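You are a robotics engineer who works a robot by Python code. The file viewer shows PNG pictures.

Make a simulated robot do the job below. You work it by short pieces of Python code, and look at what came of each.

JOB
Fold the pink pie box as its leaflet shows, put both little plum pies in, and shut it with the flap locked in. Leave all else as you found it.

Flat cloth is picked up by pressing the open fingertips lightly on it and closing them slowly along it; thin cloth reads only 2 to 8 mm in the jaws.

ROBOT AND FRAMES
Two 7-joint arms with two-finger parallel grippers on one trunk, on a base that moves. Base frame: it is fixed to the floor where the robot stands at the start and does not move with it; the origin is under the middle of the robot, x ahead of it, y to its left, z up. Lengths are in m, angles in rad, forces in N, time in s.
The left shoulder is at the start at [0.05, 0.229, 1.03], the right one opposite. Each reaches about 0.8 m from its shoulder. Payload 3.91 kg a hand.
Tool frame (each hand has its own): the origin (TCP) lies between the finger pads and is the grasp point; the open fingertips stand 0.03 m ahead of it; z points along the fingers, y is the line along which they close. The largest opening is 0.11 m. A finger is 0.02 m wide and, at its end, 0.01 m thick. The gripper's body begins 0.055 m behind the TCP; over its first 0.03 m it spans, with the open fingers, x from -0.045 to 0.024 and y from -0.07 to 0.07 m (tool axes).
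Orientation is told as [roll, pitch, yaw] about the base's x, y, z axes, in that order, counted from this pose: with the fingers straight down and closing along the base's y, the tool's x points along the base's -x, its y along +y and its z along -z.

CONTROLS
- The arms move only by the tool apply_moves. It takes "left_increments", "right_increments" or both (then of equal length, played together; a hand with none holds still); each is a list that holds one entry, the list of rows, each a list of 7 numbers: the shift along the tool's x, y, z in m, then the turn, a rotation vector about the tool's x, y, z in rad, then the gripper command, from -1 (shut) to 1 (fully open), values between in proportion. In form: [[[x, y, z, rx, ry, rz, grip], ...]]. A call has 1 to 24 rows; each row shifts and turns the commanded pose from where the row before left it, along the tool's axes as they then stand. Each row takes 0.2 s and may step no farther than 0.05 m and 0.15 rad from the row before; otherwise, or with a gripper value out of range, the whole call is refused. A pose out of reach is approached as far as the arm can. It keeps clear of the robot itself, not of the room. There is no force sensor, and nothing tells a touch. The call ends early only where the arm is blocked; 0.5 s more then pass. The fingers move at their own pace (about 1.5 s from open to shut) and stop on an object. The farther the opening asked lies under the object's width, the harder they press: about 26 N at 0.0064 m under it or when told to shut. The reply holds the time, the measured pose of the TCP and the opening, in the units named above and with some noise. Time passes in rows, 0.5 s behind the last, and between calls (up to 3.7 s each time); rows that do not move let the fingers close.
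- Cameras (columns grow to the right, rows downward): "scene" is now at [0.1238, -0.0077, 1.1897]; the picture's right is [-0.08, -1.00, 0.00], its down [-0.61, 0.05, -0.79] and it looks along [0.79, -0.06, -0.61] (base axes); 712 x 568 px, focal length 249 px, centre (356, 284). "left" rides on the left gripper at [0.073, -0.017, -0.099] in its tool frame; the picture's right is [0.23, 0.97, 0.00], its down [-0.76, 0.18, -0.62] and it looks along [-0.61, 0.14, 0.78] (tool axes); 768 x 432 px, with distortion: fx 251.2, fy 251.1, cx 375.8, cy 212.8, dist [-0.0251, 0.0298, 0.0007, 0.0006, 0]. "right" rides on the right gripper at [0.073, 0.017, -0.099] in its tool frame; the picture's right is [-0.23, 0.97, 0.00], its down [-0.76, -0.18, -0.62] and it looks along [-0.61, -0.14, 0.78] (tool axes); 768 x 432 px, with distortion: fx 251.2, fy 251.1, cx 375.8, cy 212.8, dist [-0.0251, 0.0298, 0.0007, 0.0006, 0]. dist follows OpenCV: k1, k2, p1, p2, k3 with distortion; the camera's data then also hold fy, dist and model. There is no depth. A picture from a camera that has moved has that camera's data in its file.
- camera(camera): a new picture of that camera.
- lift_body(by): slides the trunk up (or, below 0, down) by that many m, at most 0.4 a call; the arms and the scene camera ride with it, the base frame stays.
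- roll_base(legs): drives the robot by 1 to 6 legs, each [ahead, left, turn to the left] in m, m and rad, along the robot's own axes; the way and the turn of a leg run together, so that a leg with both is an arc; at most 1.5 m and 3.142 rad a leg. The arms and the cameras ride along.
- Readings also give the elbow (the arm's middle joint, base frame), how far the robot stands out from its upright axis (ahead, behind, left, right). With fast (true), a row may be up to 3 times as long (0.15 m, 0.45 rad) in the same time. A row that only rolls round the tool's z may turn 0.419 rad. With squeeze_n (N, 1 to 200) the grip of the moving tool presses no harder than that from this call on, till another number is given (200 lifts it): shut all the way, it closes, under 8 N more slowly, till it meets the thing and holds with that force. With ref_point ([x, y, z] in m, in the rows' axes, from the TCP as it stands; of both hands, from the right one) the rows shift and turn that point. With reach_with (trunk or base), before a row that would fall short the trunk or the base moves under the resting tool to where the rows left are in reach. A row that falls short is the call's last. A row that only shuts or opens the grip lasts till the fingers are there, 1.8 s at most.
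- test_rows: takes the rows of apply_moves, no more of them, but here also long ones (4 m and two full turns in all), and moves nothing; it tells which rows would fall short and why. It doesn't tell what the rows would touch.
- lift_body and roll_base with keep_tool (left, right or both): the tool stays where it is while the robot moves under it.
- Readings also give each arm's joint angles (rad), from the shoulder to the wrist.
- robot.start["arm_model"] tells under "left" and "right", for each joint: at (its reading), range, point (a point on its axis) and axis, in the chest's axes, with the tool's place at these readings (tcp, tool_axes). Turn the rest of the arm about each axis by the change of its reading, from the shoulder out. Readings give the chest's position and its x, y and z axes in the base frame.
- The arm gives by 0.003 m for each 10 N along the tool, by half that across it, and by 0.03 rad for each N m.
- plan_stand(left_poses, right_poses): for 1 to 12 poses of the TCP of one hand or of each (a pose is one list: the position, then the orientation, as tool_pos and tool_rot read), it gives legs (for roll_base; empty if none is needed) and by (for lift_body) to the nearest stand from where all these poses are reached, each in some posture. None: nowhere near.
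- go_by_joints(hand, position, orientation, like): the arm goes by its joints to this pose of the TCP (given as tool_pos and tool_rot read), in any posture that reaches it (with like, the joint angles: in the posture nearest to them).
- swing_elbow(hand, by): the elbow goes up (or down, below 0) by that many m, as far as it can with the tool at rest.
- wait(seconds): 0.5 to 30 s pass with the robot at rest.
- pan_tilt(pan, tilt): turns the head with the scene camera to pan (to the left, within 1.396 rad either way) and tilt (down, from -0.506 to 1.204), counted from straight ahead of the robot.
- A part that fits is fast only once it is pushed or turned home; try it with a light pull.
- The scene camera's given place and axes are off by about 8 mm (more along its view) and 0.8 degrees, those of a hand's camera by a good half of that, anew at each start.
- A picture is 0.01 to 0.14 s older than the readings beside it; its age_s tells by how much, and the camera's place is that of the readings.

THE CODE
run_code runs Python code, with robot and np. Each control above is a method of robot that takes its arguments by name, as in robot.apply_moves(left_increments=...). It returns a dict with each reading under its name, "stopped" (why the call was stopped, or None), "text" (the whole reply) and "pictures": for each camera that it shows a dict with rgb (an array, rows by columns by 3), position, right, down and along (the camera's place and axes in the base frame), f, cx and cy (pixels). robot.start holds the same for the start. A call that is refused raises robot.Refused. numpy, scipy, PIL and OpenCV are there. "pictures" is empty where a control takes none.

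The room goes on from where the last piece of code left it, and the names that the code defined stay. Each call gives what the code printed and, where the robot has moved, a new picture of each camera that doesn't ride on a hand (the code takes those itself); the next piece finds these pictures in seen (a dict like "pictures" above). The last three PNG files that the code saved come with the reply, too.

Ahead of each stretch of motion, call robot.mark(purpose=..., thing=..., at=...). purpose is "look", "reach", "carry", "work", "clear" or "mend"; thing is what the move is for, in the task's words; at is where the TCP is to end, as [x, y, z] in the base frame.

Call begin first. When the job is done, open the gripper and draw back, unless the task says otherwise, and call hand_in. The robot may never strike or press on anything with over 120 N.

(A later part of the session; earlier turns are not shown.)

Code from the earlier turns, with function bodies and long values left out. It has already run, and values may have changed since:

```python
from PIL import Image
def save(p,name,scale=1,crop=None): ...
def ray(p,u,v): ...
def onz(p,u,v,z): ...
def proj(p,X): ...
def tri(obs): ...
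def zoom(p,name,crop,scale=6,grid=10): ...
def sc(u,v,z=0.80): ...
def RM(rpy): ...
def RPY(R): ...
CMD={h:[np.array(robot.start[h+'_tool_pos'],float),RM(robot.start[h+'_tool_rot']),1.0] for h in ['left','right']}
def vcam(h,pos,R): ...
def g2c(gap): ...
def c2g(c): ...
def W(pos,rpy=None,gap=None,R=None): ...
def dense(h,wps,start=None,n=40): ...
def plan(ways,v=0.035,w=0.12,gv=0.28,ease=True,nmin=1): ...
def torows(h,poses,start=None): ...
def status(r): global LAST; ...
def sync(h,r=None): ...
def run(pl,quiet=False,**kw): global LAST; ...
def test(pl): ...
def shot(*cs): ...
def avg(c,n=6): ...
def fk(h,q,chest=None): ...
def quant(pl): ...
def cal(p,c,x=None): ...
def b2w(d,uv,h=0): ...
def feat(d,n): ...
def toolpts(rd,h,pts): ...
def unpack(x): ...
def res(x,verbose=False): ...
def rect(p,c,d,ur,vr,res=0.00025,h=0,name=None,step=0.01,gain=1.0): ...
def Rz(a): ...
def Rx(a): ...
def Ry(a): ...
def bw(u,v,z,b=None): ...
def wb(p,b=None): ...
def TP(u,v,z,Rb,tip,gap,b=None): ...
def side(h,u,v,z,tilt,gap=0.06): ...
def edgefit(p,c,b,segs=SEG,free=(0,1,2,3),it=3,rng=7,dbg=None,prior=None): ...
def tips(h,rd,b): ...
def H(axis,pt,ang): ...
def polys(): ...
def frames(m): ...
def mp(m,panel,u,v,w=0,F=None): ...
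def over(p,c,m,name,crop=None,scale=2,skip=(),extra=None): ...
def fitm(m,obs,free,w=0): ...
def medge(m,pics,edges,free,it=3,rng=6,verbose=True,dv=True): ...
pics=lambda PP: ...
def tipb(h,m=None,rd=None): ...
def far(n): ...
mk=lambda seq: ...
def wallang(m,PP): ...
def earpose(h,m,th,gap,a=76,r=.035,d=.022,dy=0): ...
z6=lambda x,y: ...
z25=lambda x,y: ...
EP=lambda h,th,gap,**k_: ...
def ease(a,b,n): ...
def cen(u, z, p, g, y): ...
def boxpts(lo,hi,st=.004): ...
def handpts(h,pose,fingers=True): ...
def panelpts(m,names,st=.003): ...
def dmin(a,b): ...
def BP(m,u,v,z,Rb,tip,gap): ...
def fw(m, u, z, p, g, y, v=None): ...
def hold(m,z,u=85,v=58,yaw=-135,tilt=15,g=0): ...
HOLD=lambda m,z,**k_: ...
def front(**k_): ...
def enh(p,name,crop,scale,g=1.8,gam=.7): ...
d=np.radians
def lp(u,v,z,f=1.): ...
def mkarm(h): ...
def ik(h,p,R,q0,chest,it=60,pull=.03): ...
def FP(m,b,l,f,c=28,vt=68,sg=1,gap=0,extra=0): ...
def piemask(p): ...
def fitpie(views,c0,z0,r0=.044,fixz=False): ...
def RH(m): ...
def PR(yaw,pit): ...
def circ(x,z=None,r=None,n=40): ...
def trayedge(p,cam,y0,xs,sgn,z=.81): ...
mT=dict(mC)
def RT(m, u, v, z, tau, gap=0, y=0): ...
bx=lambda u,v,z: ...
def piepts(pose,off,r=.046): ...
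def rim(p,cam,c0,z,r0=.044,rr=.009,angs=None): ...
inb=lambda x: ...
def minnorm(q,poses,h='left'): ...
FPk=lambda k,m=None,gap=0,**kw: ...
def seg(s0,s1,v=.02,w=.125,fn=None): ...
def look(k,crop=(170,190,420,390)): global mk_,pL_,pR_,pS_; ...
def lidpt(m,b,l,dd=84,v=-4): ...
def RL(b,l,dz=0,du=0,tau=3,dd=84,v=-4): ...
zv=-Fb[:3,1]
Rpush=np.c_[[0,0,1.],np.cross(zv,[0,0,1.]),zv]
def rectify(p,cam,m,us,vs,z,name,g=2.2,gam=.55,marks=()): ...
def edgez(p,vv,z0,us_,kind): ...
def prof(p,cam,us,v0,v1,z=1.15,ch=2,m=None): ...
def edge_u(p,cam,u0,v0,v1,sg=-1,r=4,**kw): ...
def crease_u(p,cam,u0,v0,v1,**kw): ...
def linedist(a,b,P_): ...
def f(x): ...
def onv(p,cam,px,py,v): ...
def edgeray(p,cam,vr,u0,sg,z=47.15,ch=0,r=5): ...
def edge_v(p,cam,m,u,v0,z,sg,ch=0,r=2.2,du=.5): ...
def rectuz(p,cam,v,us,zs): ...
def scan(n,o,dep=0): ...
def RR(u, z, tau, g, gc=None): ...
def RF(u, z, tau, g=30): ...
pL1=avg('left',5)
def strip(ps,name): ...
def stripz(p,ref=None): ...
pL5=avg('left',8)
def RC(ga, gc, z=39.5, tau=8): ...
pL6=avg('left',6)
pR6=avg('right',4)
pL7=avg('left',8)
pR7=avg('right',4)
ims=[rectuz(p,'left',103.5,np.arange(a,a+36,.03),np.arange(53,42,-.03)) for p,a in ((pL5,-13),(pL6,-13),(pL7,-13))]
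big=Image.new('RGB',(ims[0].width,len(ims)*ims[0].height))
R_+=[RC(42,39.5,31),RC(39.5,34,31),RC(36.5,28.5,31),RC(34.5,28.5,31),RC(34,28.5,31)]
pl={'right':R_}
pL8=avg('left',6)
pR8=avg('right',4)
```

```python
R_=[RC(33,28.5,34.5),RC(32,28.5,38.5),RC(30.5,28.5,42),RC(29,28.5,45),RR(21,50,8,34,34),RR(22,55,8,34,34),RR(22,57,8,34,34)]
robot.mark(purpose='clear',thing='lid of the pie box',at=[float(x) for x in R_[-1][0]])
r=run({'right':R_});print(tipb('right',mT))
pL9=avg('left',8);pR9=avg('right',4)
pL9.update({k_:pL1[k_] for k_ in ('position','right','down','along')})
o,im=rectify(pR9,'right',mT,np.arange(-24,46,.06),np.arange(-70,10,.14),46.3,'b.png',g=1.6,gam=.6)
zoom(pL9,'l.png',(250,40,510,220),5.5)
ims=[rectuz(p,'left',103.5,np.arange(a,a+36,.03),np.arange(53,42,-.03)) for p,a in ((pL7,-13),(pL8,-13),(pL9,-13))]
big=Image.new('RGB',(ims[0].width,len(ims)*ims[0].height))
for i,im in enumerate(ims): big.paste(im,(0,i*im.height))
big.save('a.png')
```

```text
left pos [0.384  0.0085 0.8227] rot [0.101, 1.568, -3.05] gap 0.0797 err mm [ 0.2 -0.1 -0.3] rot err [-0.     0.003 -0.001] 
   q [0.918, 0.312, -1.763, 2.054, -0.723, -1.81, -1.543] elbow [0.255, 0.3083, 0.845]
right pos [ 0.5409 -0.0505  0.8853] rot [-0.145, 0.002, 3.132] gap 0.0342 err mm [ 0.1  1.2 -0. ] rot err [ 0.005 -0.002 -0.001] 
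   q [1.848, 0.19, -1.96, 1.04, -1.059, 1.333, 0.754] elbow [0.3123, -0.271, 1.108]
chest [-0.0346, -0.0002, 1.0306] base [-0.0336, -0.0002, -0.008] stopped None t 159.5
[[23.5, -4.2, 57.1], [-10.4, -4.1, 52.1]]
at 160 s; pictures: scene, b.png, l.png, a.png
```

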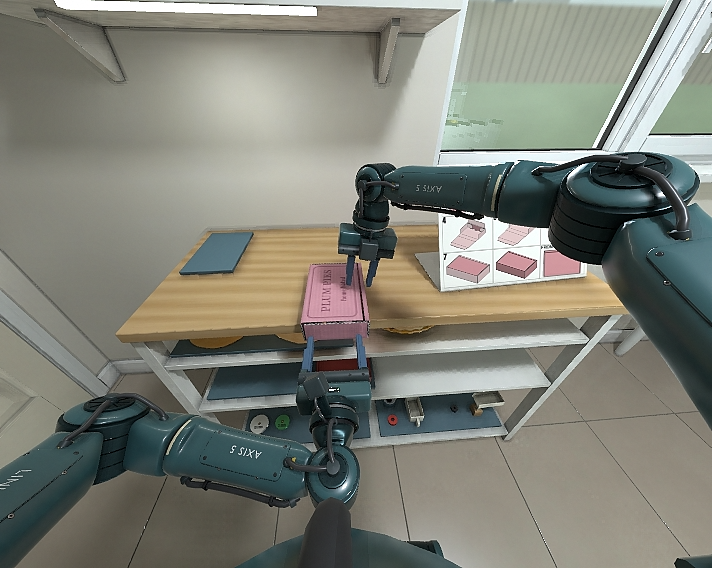

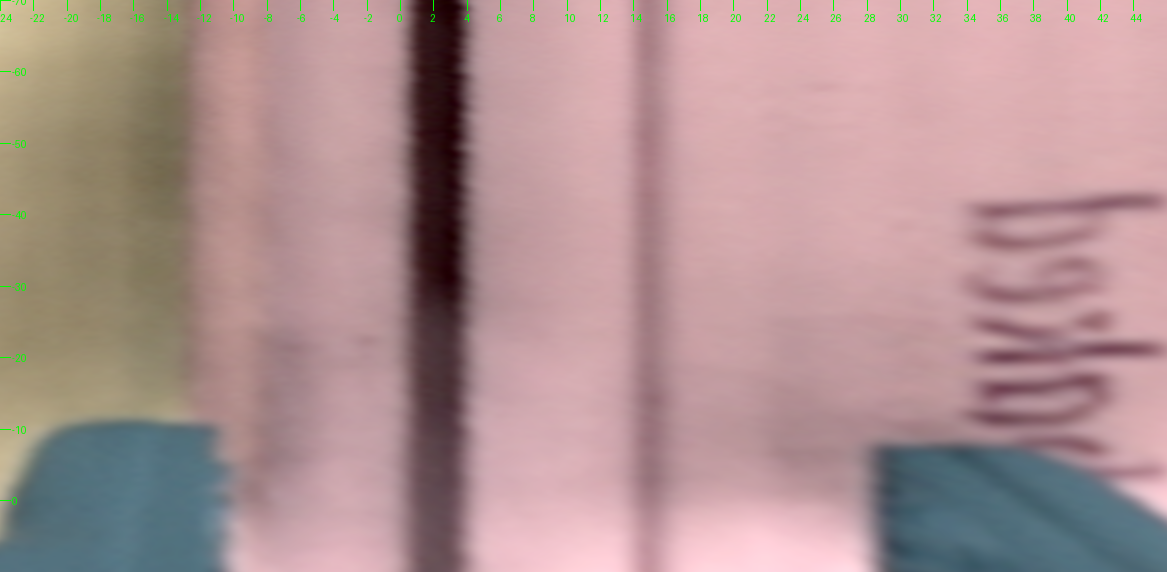

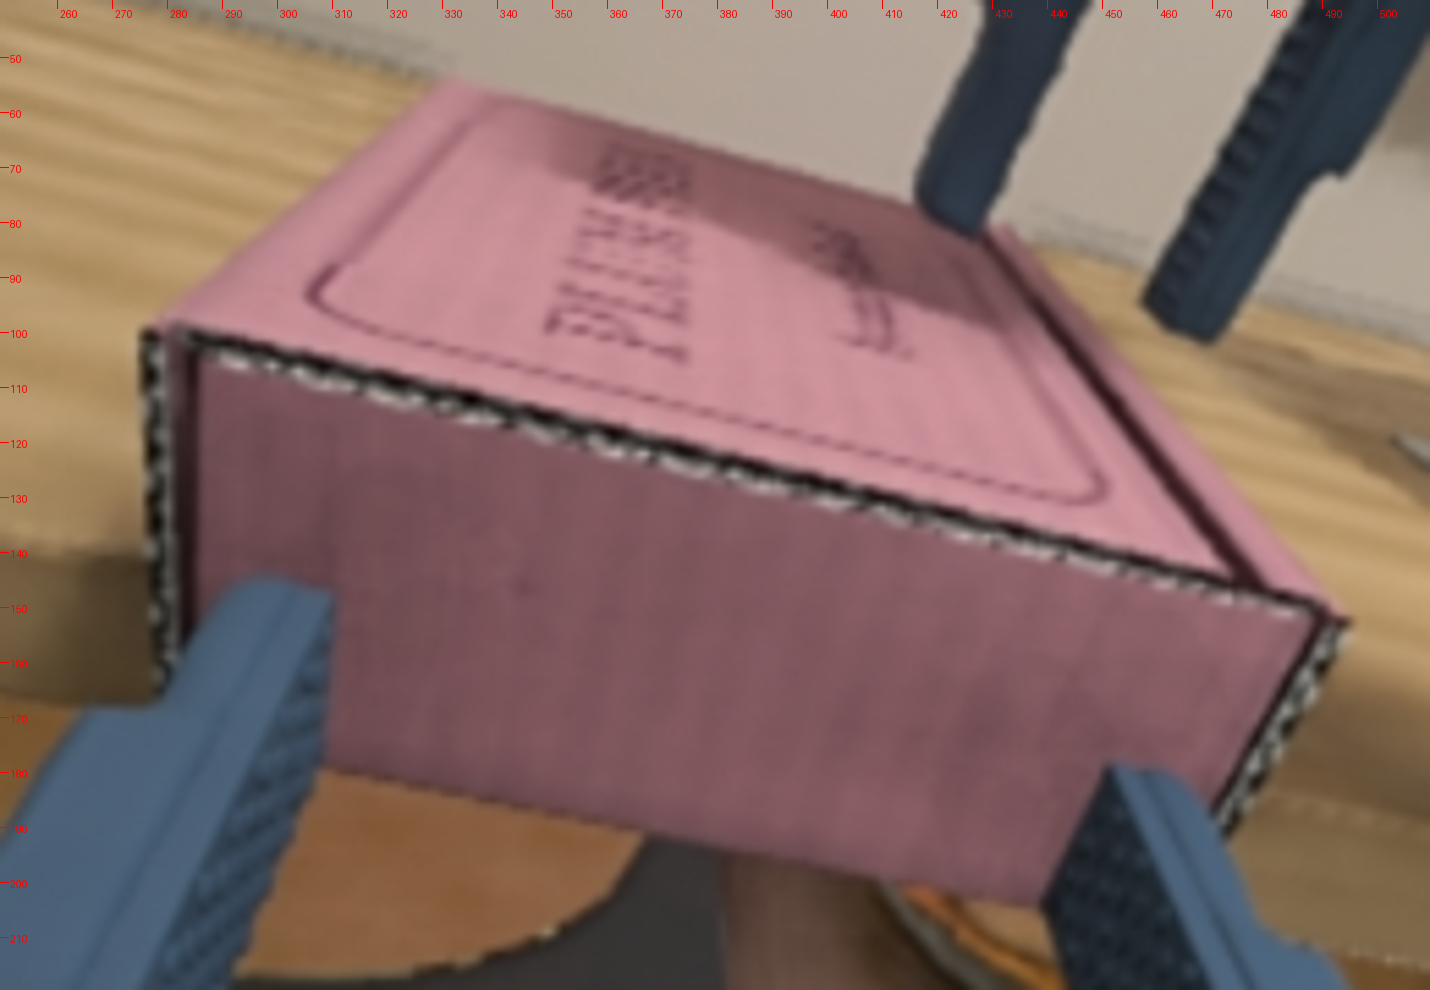

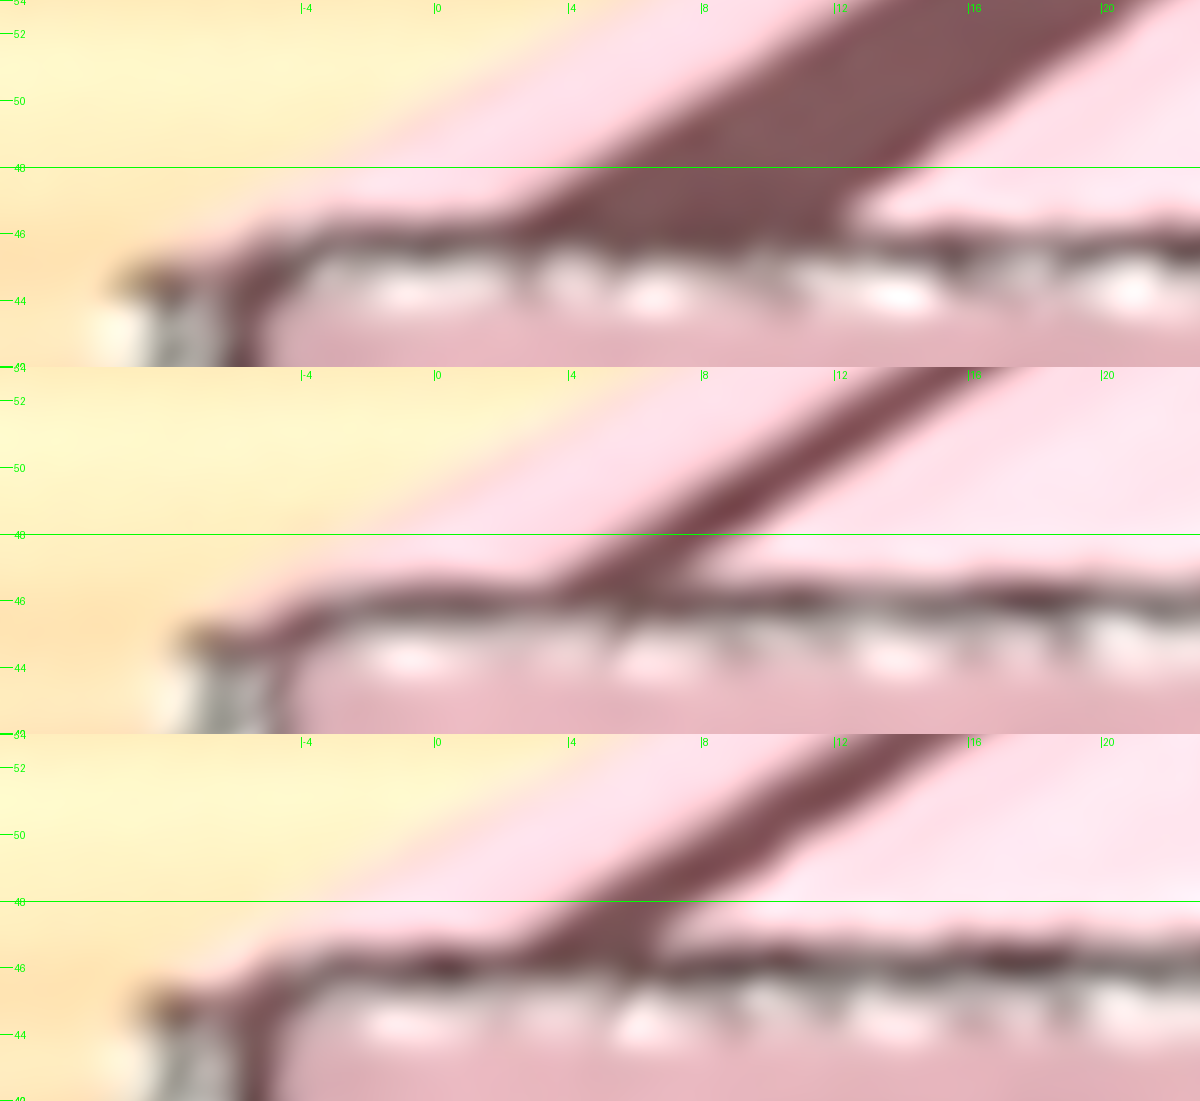

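```python
for k in CMD: print(k, CMD[k])
print(zv, Rpush)
from PIL import Image
for c in ('scene','left','right'):
    p=robot.camera(camera=c)['pictures'][c]
    Image.fromarray(p['rgb']).save(f'/tmp/now_{c}.png')
```

```text
left [array([0.38382944, 0.00863724, 0.823     ]), array([[-2.24141859e-17, -8.72653550e-03,  9.99961923e-01],
       [-1.47451495e-17, -9.99961923e-01, -8.72653550e-03],
       [ 1.00000000e+00, -1.47451495e-17, -2.24141859e-17]]), 0.4545454545454546]
right [array([ 0.54080849, -0.05174469,  0.8853421 ]), array([[ 9.99961923e-01, -8.64160945e-03,  1.21449901e-03],
       [-8.72653550e-03, -9.90230362e-01,  1.39167802e-01],
       [-3.09026362e-17, -1.39173101e-01, -9.90268069e-01]]), -0.3818181818181817]
[ 0.99996192 -0.00872654 -0.        ] [[ 0.         -0.00872654  0.99996192]
 [ 0.         -0.99996192 -0.00872654]
 [ 1.          0.         -0.        ]]
at 160 s; pictures: now_scene.png, now_left.png, now_right.png
```

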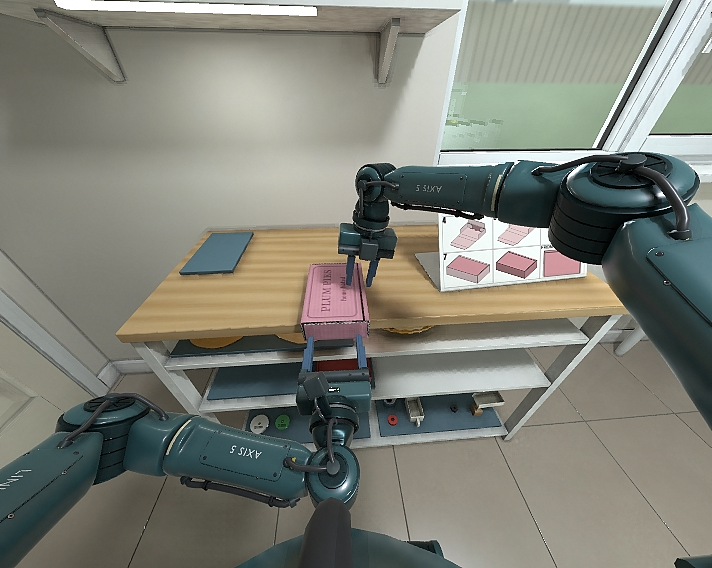

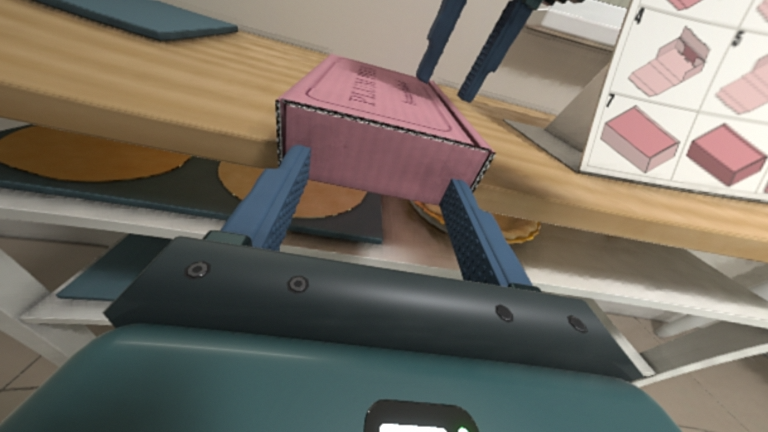

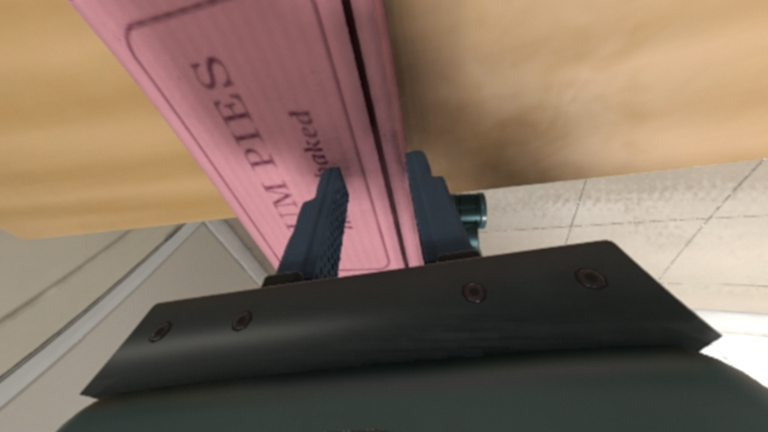

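```python
pL,RL,gL=CMD['left']; pR,RRr,gR=CMD['right']
ways={'left':[(pL+zv*0.013,None,gL),(pL+zv*0.050+np.array([0,-0.002,0]),None,gL),(pL+zv*0.095+np.array([0,-0.004,0]),None,gL)],
      'right':[(pR+np.array([-0.003,-0.006,0.030]),None,gR+0.1),(np.array([0.505,-0.10,0.965]),None,0.4),(np.array([0.44,-0.16,1.0]),None,1.0)]}
import copy
pl=plan(ways,v=[0.015,0.018,0.02],w=0.12,gv=0.28)
pl=quant(pl)
for a,b in zip(pl['left'],pl['right']): print(np.round(a[0],4),np.round(b[0],4),round(b[2],2))
r=test(pl)
```

```text
[0.3866 0.0086 0.823 ] [ 0.5406 -0.0524  0.8929] -0.38
[0.3928 0.0086 0.823 ] [ 0.5391 -0.0554  0.9075] -0.38
[0.4    0.0084 0.823 ] [ 0.5364 -0.06    0.921 ] -0.21
[0.4085 0.008  0.823 ] [ 0.5305 -0.0684  0.9343] -0.05
[0.4179 0.0073 0.823 ] [ 0.5219 -0.0797  0.9469] 0.12
[0.4274 0.0066 0.823 ] [ 0.5119 -0.092   0.9583] 0.29
[0.4367 0.006  0.823 ] [ 0.5018 -0.1036  0.9679] 0.44
[0.446  0.0055 0.823 ] [ 0.4905 -0.1153  0.9766] 0.56
[0.4553 0.005  0.823 ] [ 0.4777 -0.1274  0.9845] 0.69
[0.4646 0.0045 0.823 ] [ 0.4635 -0.1401  0.9916] 0.81
[0.4741 0.004  0.823 ] [ 0.4481 -0.1532  0.9975] 1.0
[0.4788 0.0038 0.823 ] [ 0.44 -0.16  1.  ] 1.0
12 rows; every row is in reach
at 160 s; pictures: scene
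```

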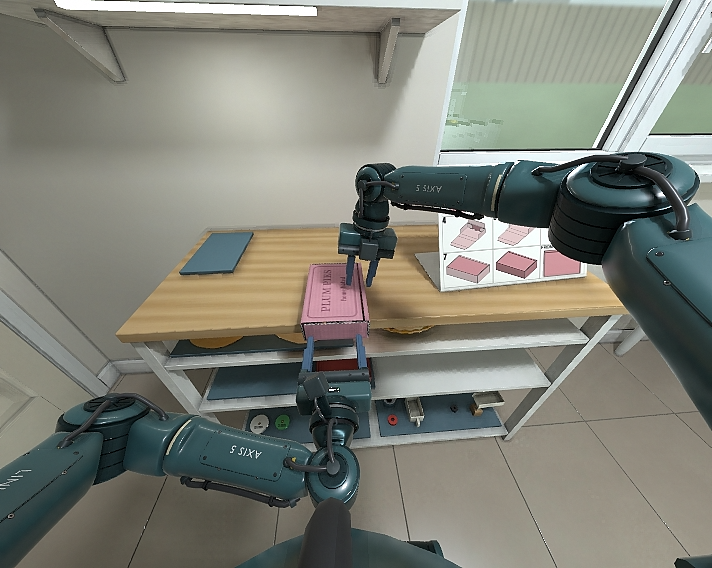

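```python
robot.mark(purpose='carry',thing='shut pink pie box (slide it fully onto the table)',at=[float(x) for x in pl['left'][-1][0]])
r=run(pl)
for c in ('left','right'):
    p=avg(c,4); Image.fromarray(p['rgb']).save(f'/tmp/now_{c}.png')
p=avg('scene',4); zoom(p,'/tmp/sc.png',(270,220,420,360),6)
```

```text
left pos [0.4781 0.0034 0.8235] rot [1.161, 1.569, -1.99] gap 0.0797 err mm [-0.7 -0.4  0.5] rot err [-0.002  0.001 -0.001] 
   q [0.96, 0.309, -1.609, 1.81, -0.623, -1.529, -1.499] elbow [0.2636, 0.3049, 0.8526]
right pos [ 0.4405 -0.1577  1.0007] rot [-0.141, 0.003, 3.138] gap 0.1101 err mm [0.5 2.3 0.7] rot err [ 0.001 -0.003  0.005] 
   q [2.178, 0.642, -1.93, 1.585, -1.005, 1.491, 0.857] elbow [0.2311, -0.3998, 1.1749]
chest [-0.0338, 0.0002, 1.0286] base [-0.0337, -0.0002, -0.008] stopped None t 162.4
at 162 s; pictures: scene, now_left.png, now_right.png, sc.png
```

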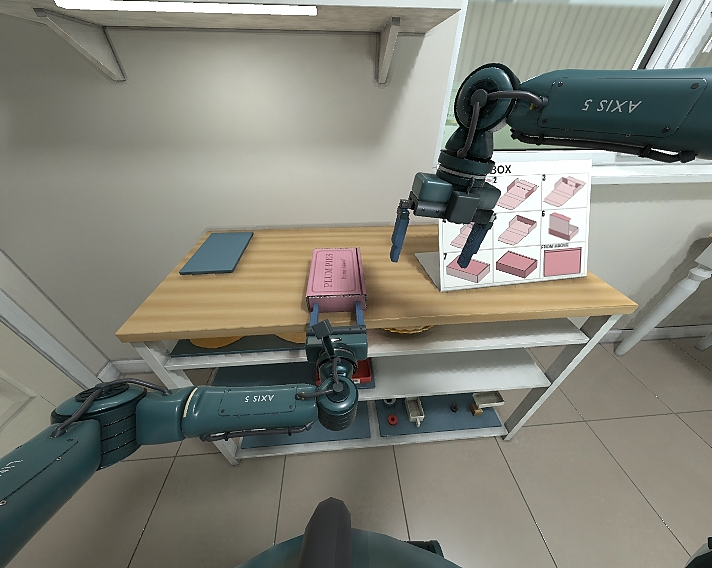

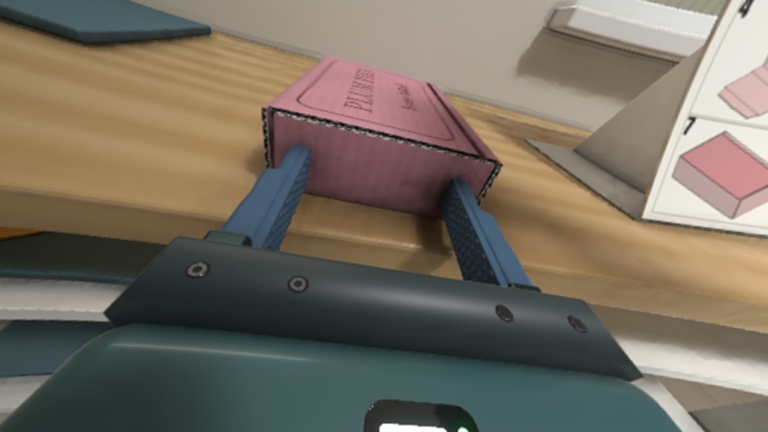

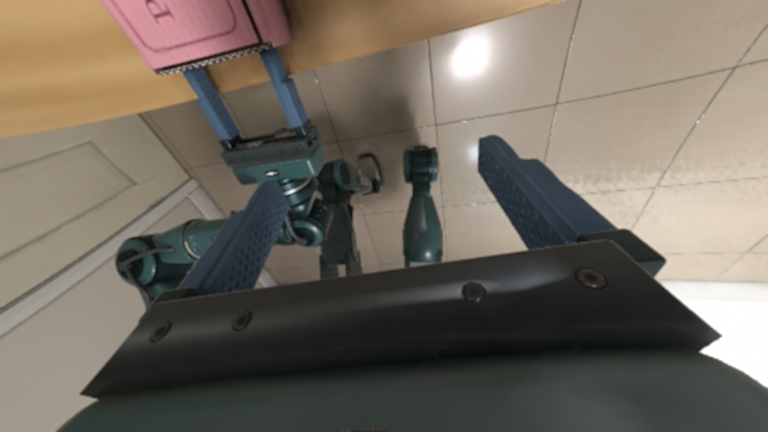

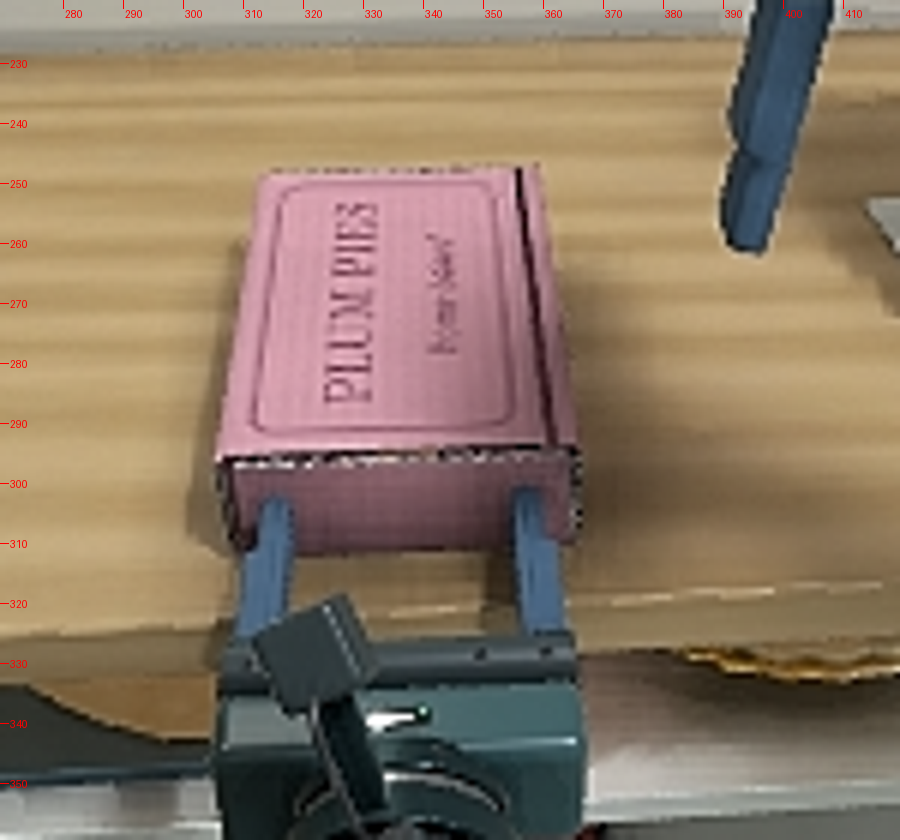

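```python
p=avg('left',8); zoom(p,'/tmp/l.png',(240,40,520,230),4.5,20)
p=avg('right',8); zoom(p,'/tmp/r.png',(90,0,320,110),5,20)
```

```text
at 162 s; pictures: l.png, r.png
```

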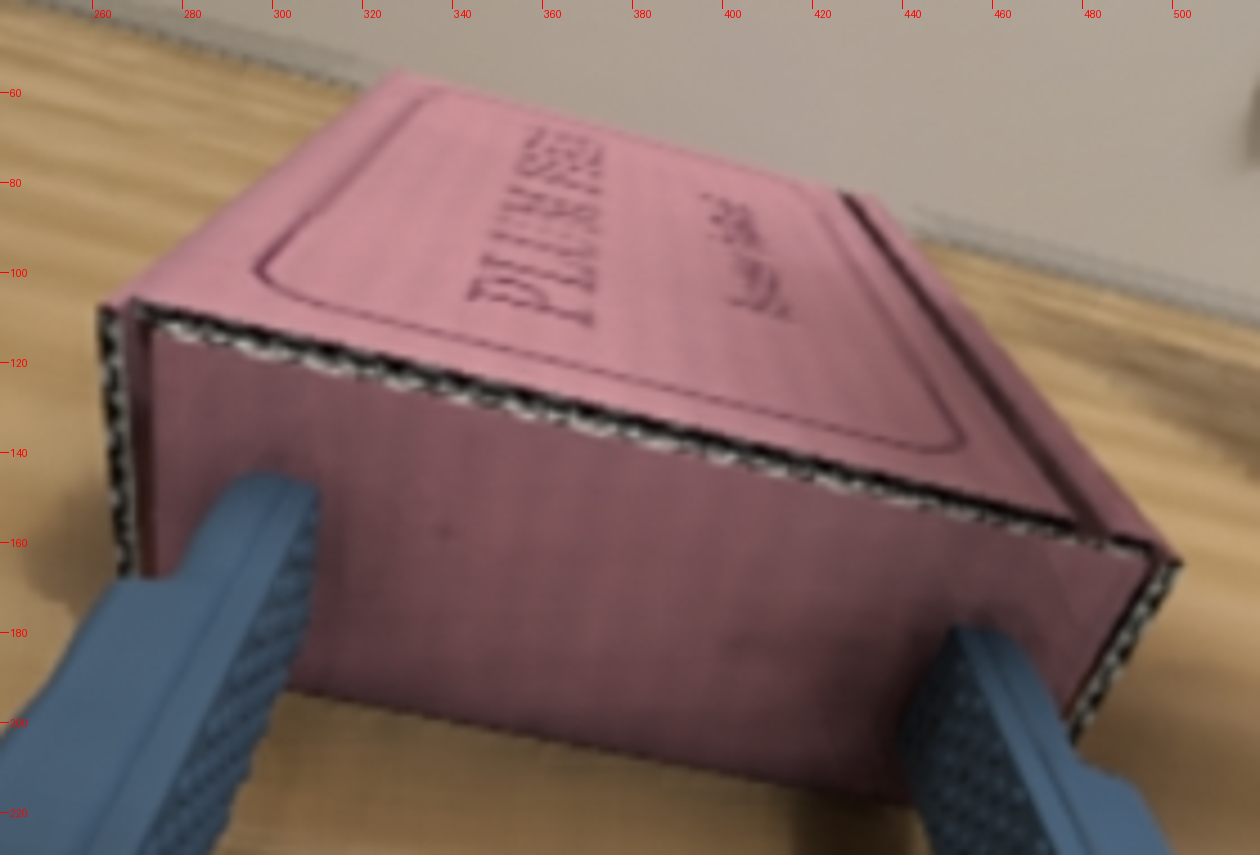

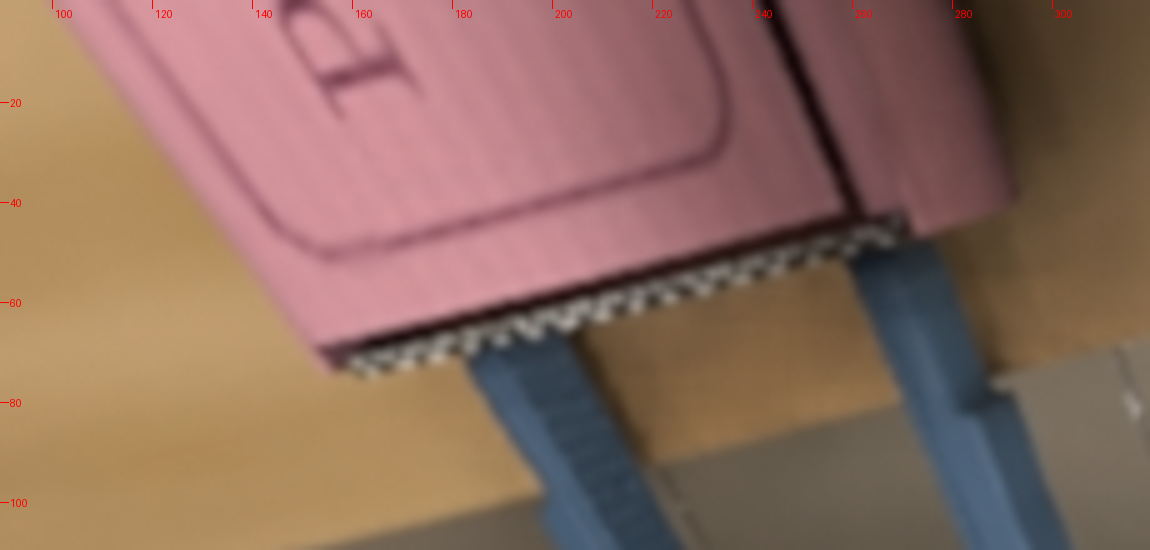

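```python
pL,RL,gL=CMD['left']
ways={'left':[(pL-zv*0.025+np.array([0,0,0.002]),None,gL+0.1),(np.array([0.375,0.03,0.86]),None,1.0)]}
pl=quant(plan(ways,v=[0.02,0.03],w=0.12,gv=0.28))
r=test(pl)
if 'short' not in r['text']:
    robot.mark(purpose='clear',thing='shut pink pie box',at=[float(x) for x in pl['left'][-1][0]])
    r=run(pl)
    p=avg('left',6); zoom(p,'/tmp/l.png',(240,20,520,230),4.5,20)
    p=avg('right',6); zoom(p,'/tmp/r.png',(90,0,320,110),5,20)
    p=avg('scene',6); zoom(p,'/tmp/sc.png',(270,220,420,360),6)
```

```text
6 rows; every row is in reach
left pos [0.3759 0.0316 0.8608] rot [-0.003, 1.567, 3.127] gap 0.1102 err mm [0.9 1.6 0.8] rot err [ 0.     0.004 -0.003] 
   q [0.859, 0.394, -1.634, 2.213, -0.752, -1.784, -1.696] elbow [0.2394, 0.3269, 0.8385]
right pos [ 0.4405 -0.1575  1.0005] rot [-0.139, 0.001, 3.14] gap 0.1101 err mm [0.5 2.5 0.5] rot err [-0.001 -0.001  0.007] 
   q [2.178, 0.641, -1.93, 1.585, -1.005, 1.489, 0.857] elbow [0.2311, -0.3998, 1.1749]
chest [-0.0338, 0.0002, 1.0291] base [-0.0336, -0.0002, -0.008] stopped None t 164.0
at 164 s; pictures: scene, l.png, r.png, sc.png
```

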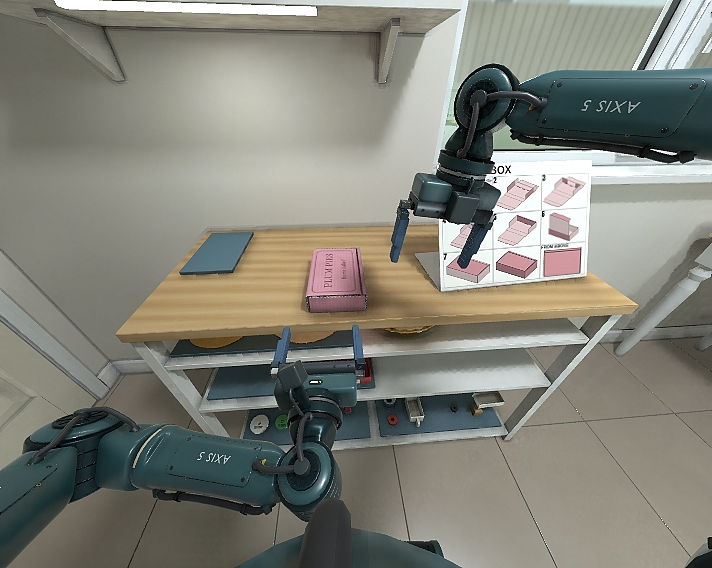

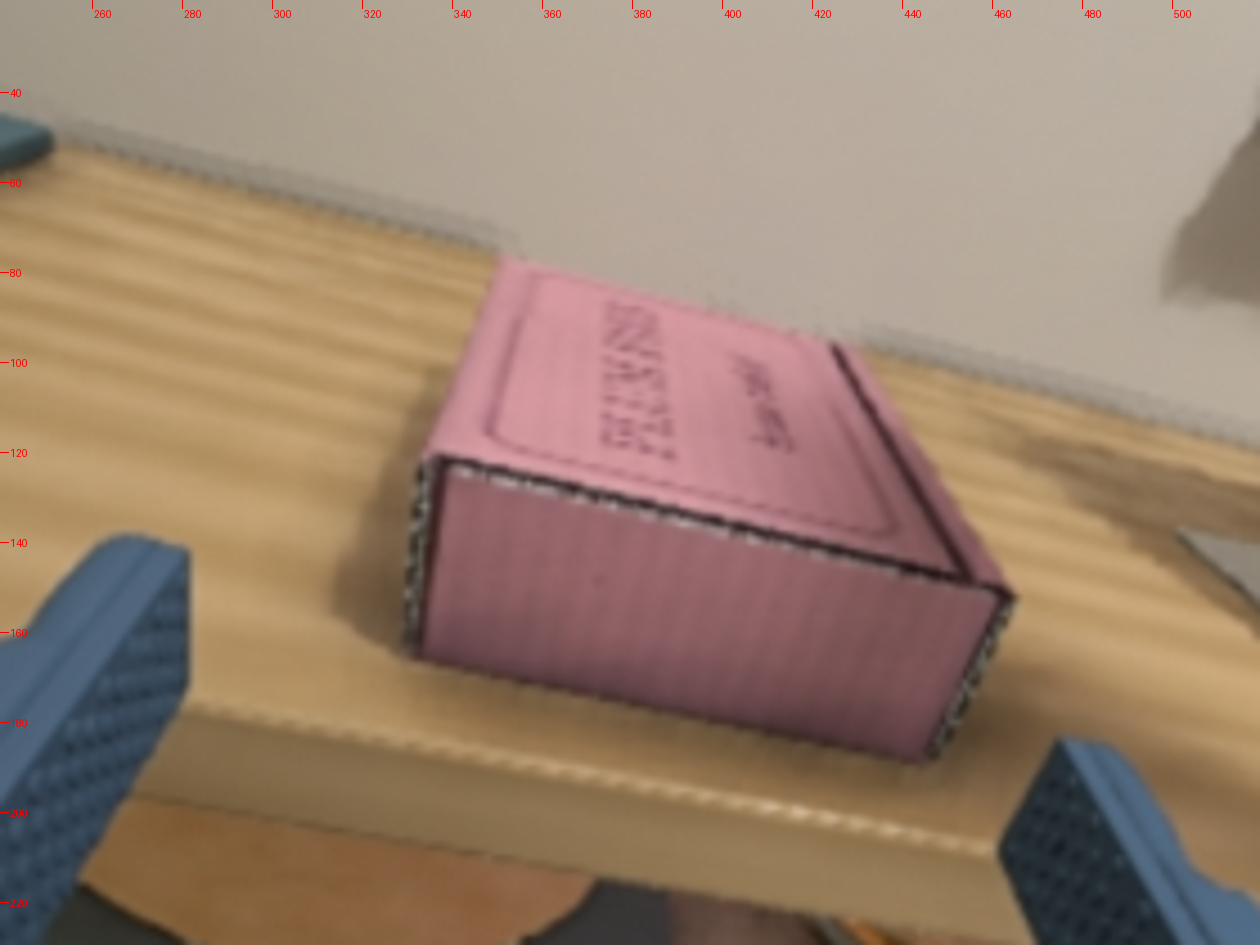

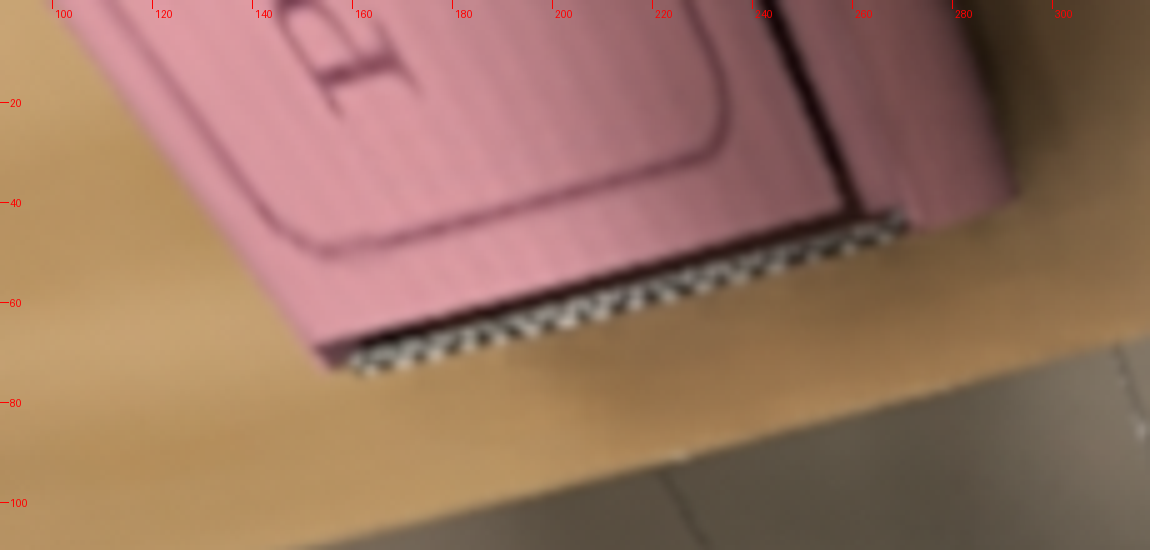

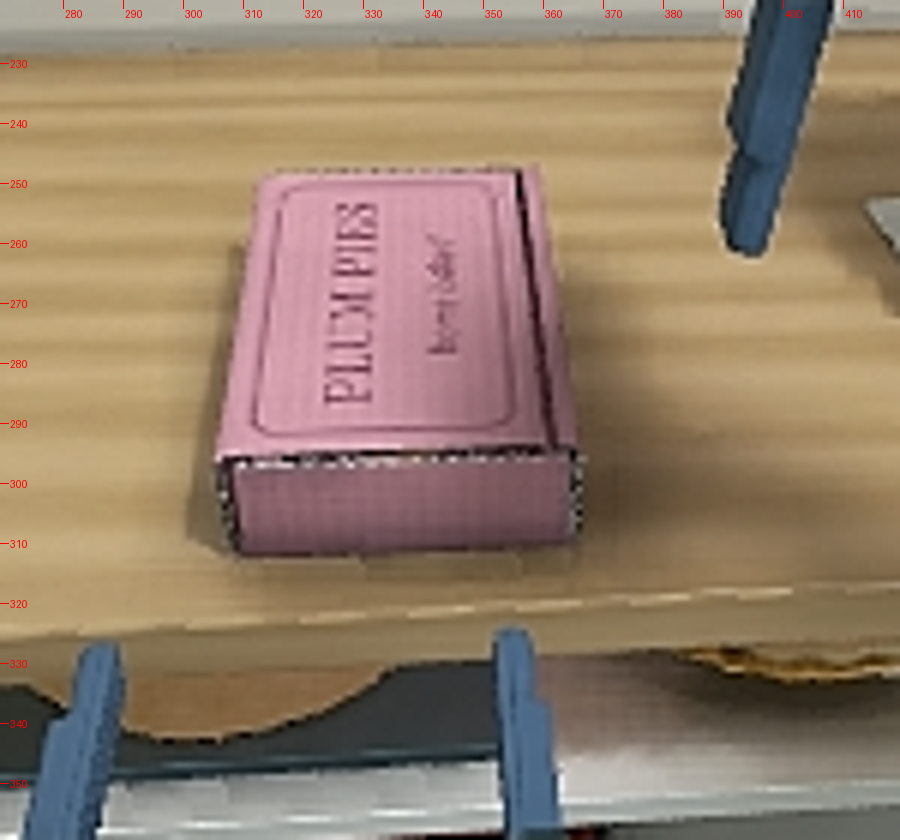

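```python
a=avg('left',6)['rgb'].astype(float)
robot.wait(seconds=3)
p=avg('left',6); b=p['rgb'].astype(float)
import cv2
ga=cv2.cvtColor(a.astype(np.float32),cv2.COLOR_RGB2GRAY)[70:200,320:470]; gb=cv2.cvtColor(b.astype(np.float32),cv2.COLOR_RGB2GRAY)[70:200,320:470]
print('shift px',cv2.phaseCorrelate(ga,gb),'mean diff',np.abs(ga-gb).mean(), 'max', np.abs(ga-gb).max())
s=avg('scene',8); zoom(s,'/tmp/leaf.png',(430,150,600,300),7,0)
Image.fromarray(np.asarray(robot.start['pictures']['scene']['rgb'])).save('/tmp/start.png')
Image.fromarray(s['rgb']).save('/tmp/end.png')
```

```text
shift px ((-0.060461246485445486, 0.9065968935905744), 0.965905017428928) mean diff 4.017228 max 55.990005
at 167 s; pictures: scene, leaf.png, start.png, end.png
```

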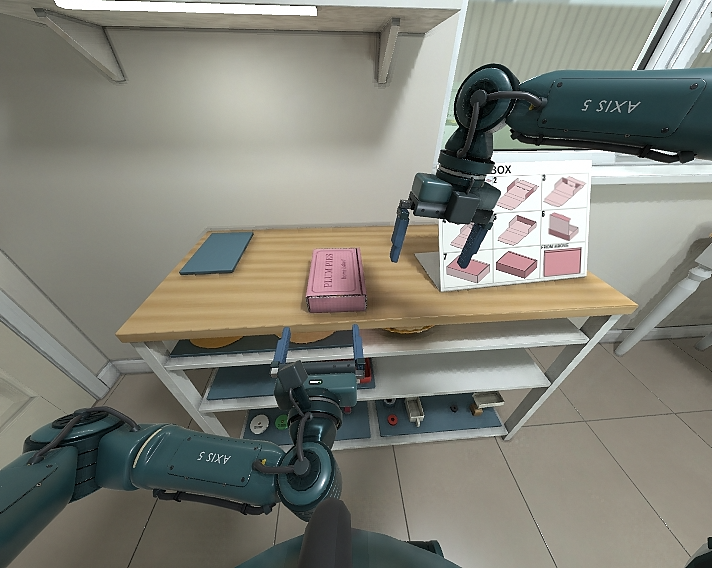

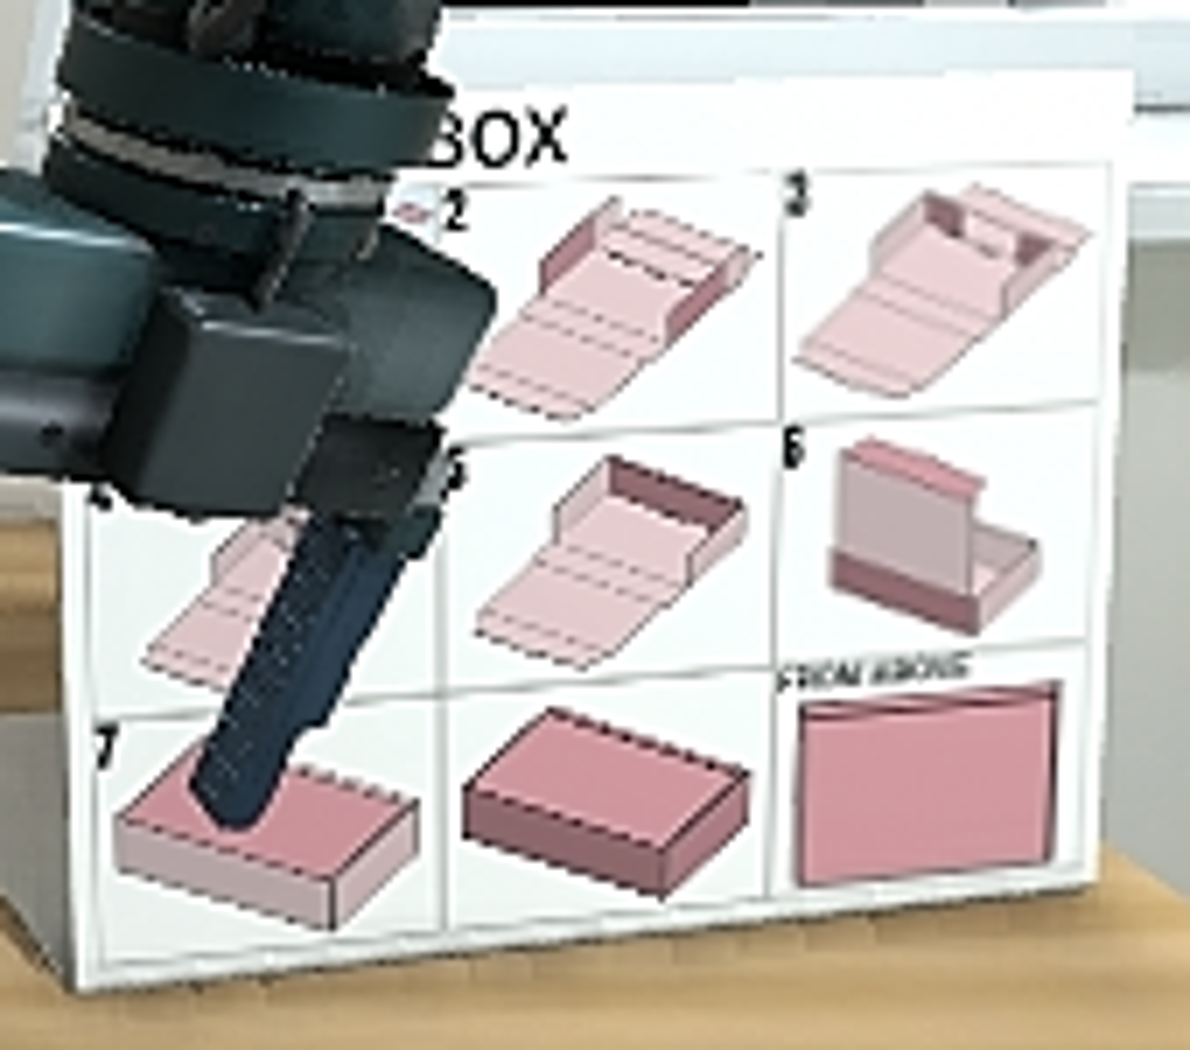

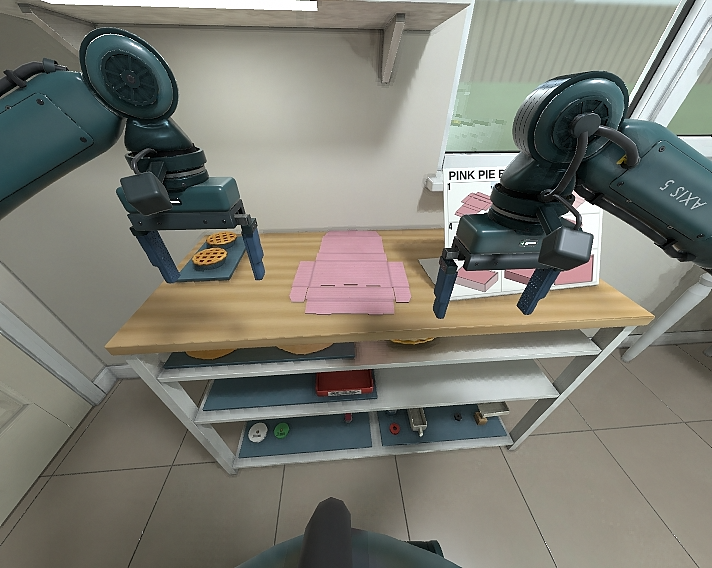

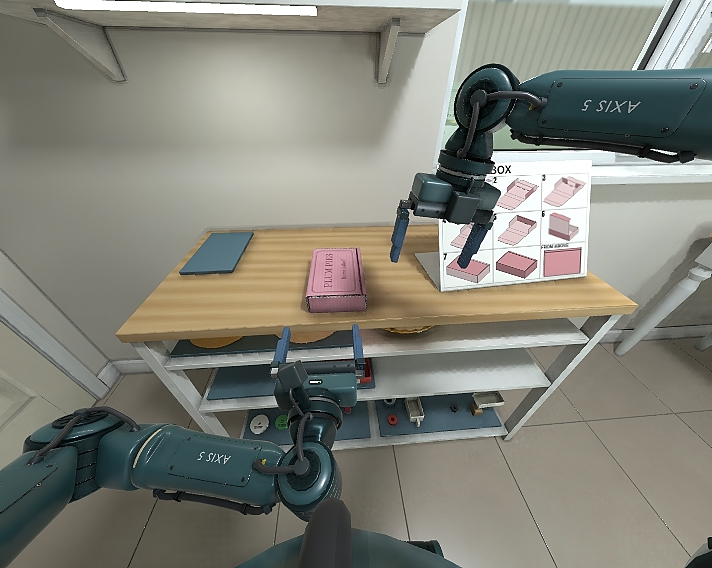

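```python
A=cv2.cvtColor(a.astype(np.float32),cv2.COLOR_RGB2GRAY); B=cv2.cvtColor(b.astype(np.float32),cv2.COLOR_RGB2GRAY)
def sh(y0,y1,x0,x1):
    w=np.eye(2,3,dtype=np.float32); w[0,2]=x0; w[1,2]=y0
    _,w=cv2.findTransformECC(A[y0:y1,x0:x1],B,w,cv2.MOTION_TRANSLATION,(3,100,1e-6),None,1)
    return np.round(w[:,2]-[x0,y0],2)
print('lid print',sh(88,125,368,420)); print('front gap',sh(100,150,425,460)); print('box bottom corner',sh(170,195,425,460)); print('tray',sh(20,65,190,260)); print('leaflet',sh(60,160,540,640))
p=avg('left',6); zoom(p,'/tmp/l.png',(300,60,490,210),6,20)
```

```text
lid print [-0.46  0.34]
front gap [0.02 0.52]
box bottom corner [-0.07  0.63]
tray [0.32 0.68]
leaflet [0.23 0.53]
at 167 s; pictures: l.png
```

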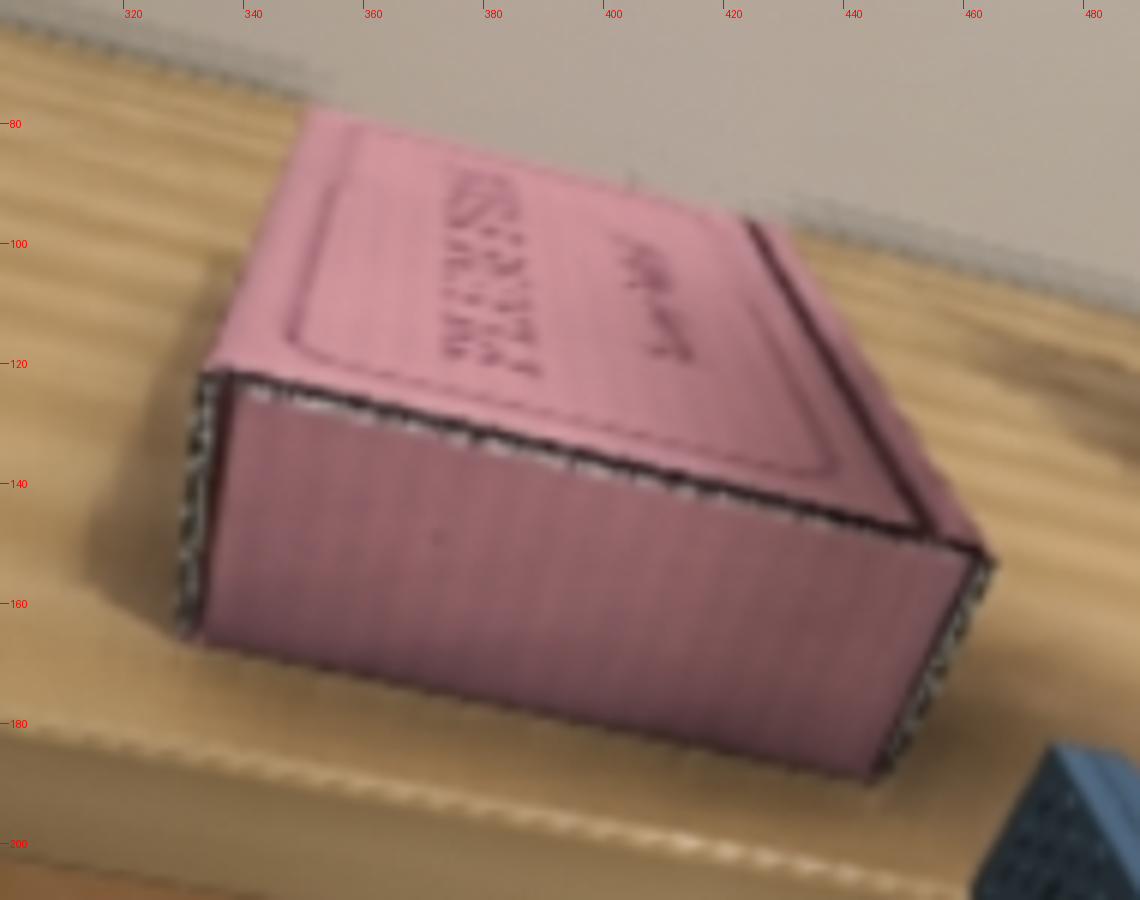

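Request:
hand_in()

```text
Handed in.
```

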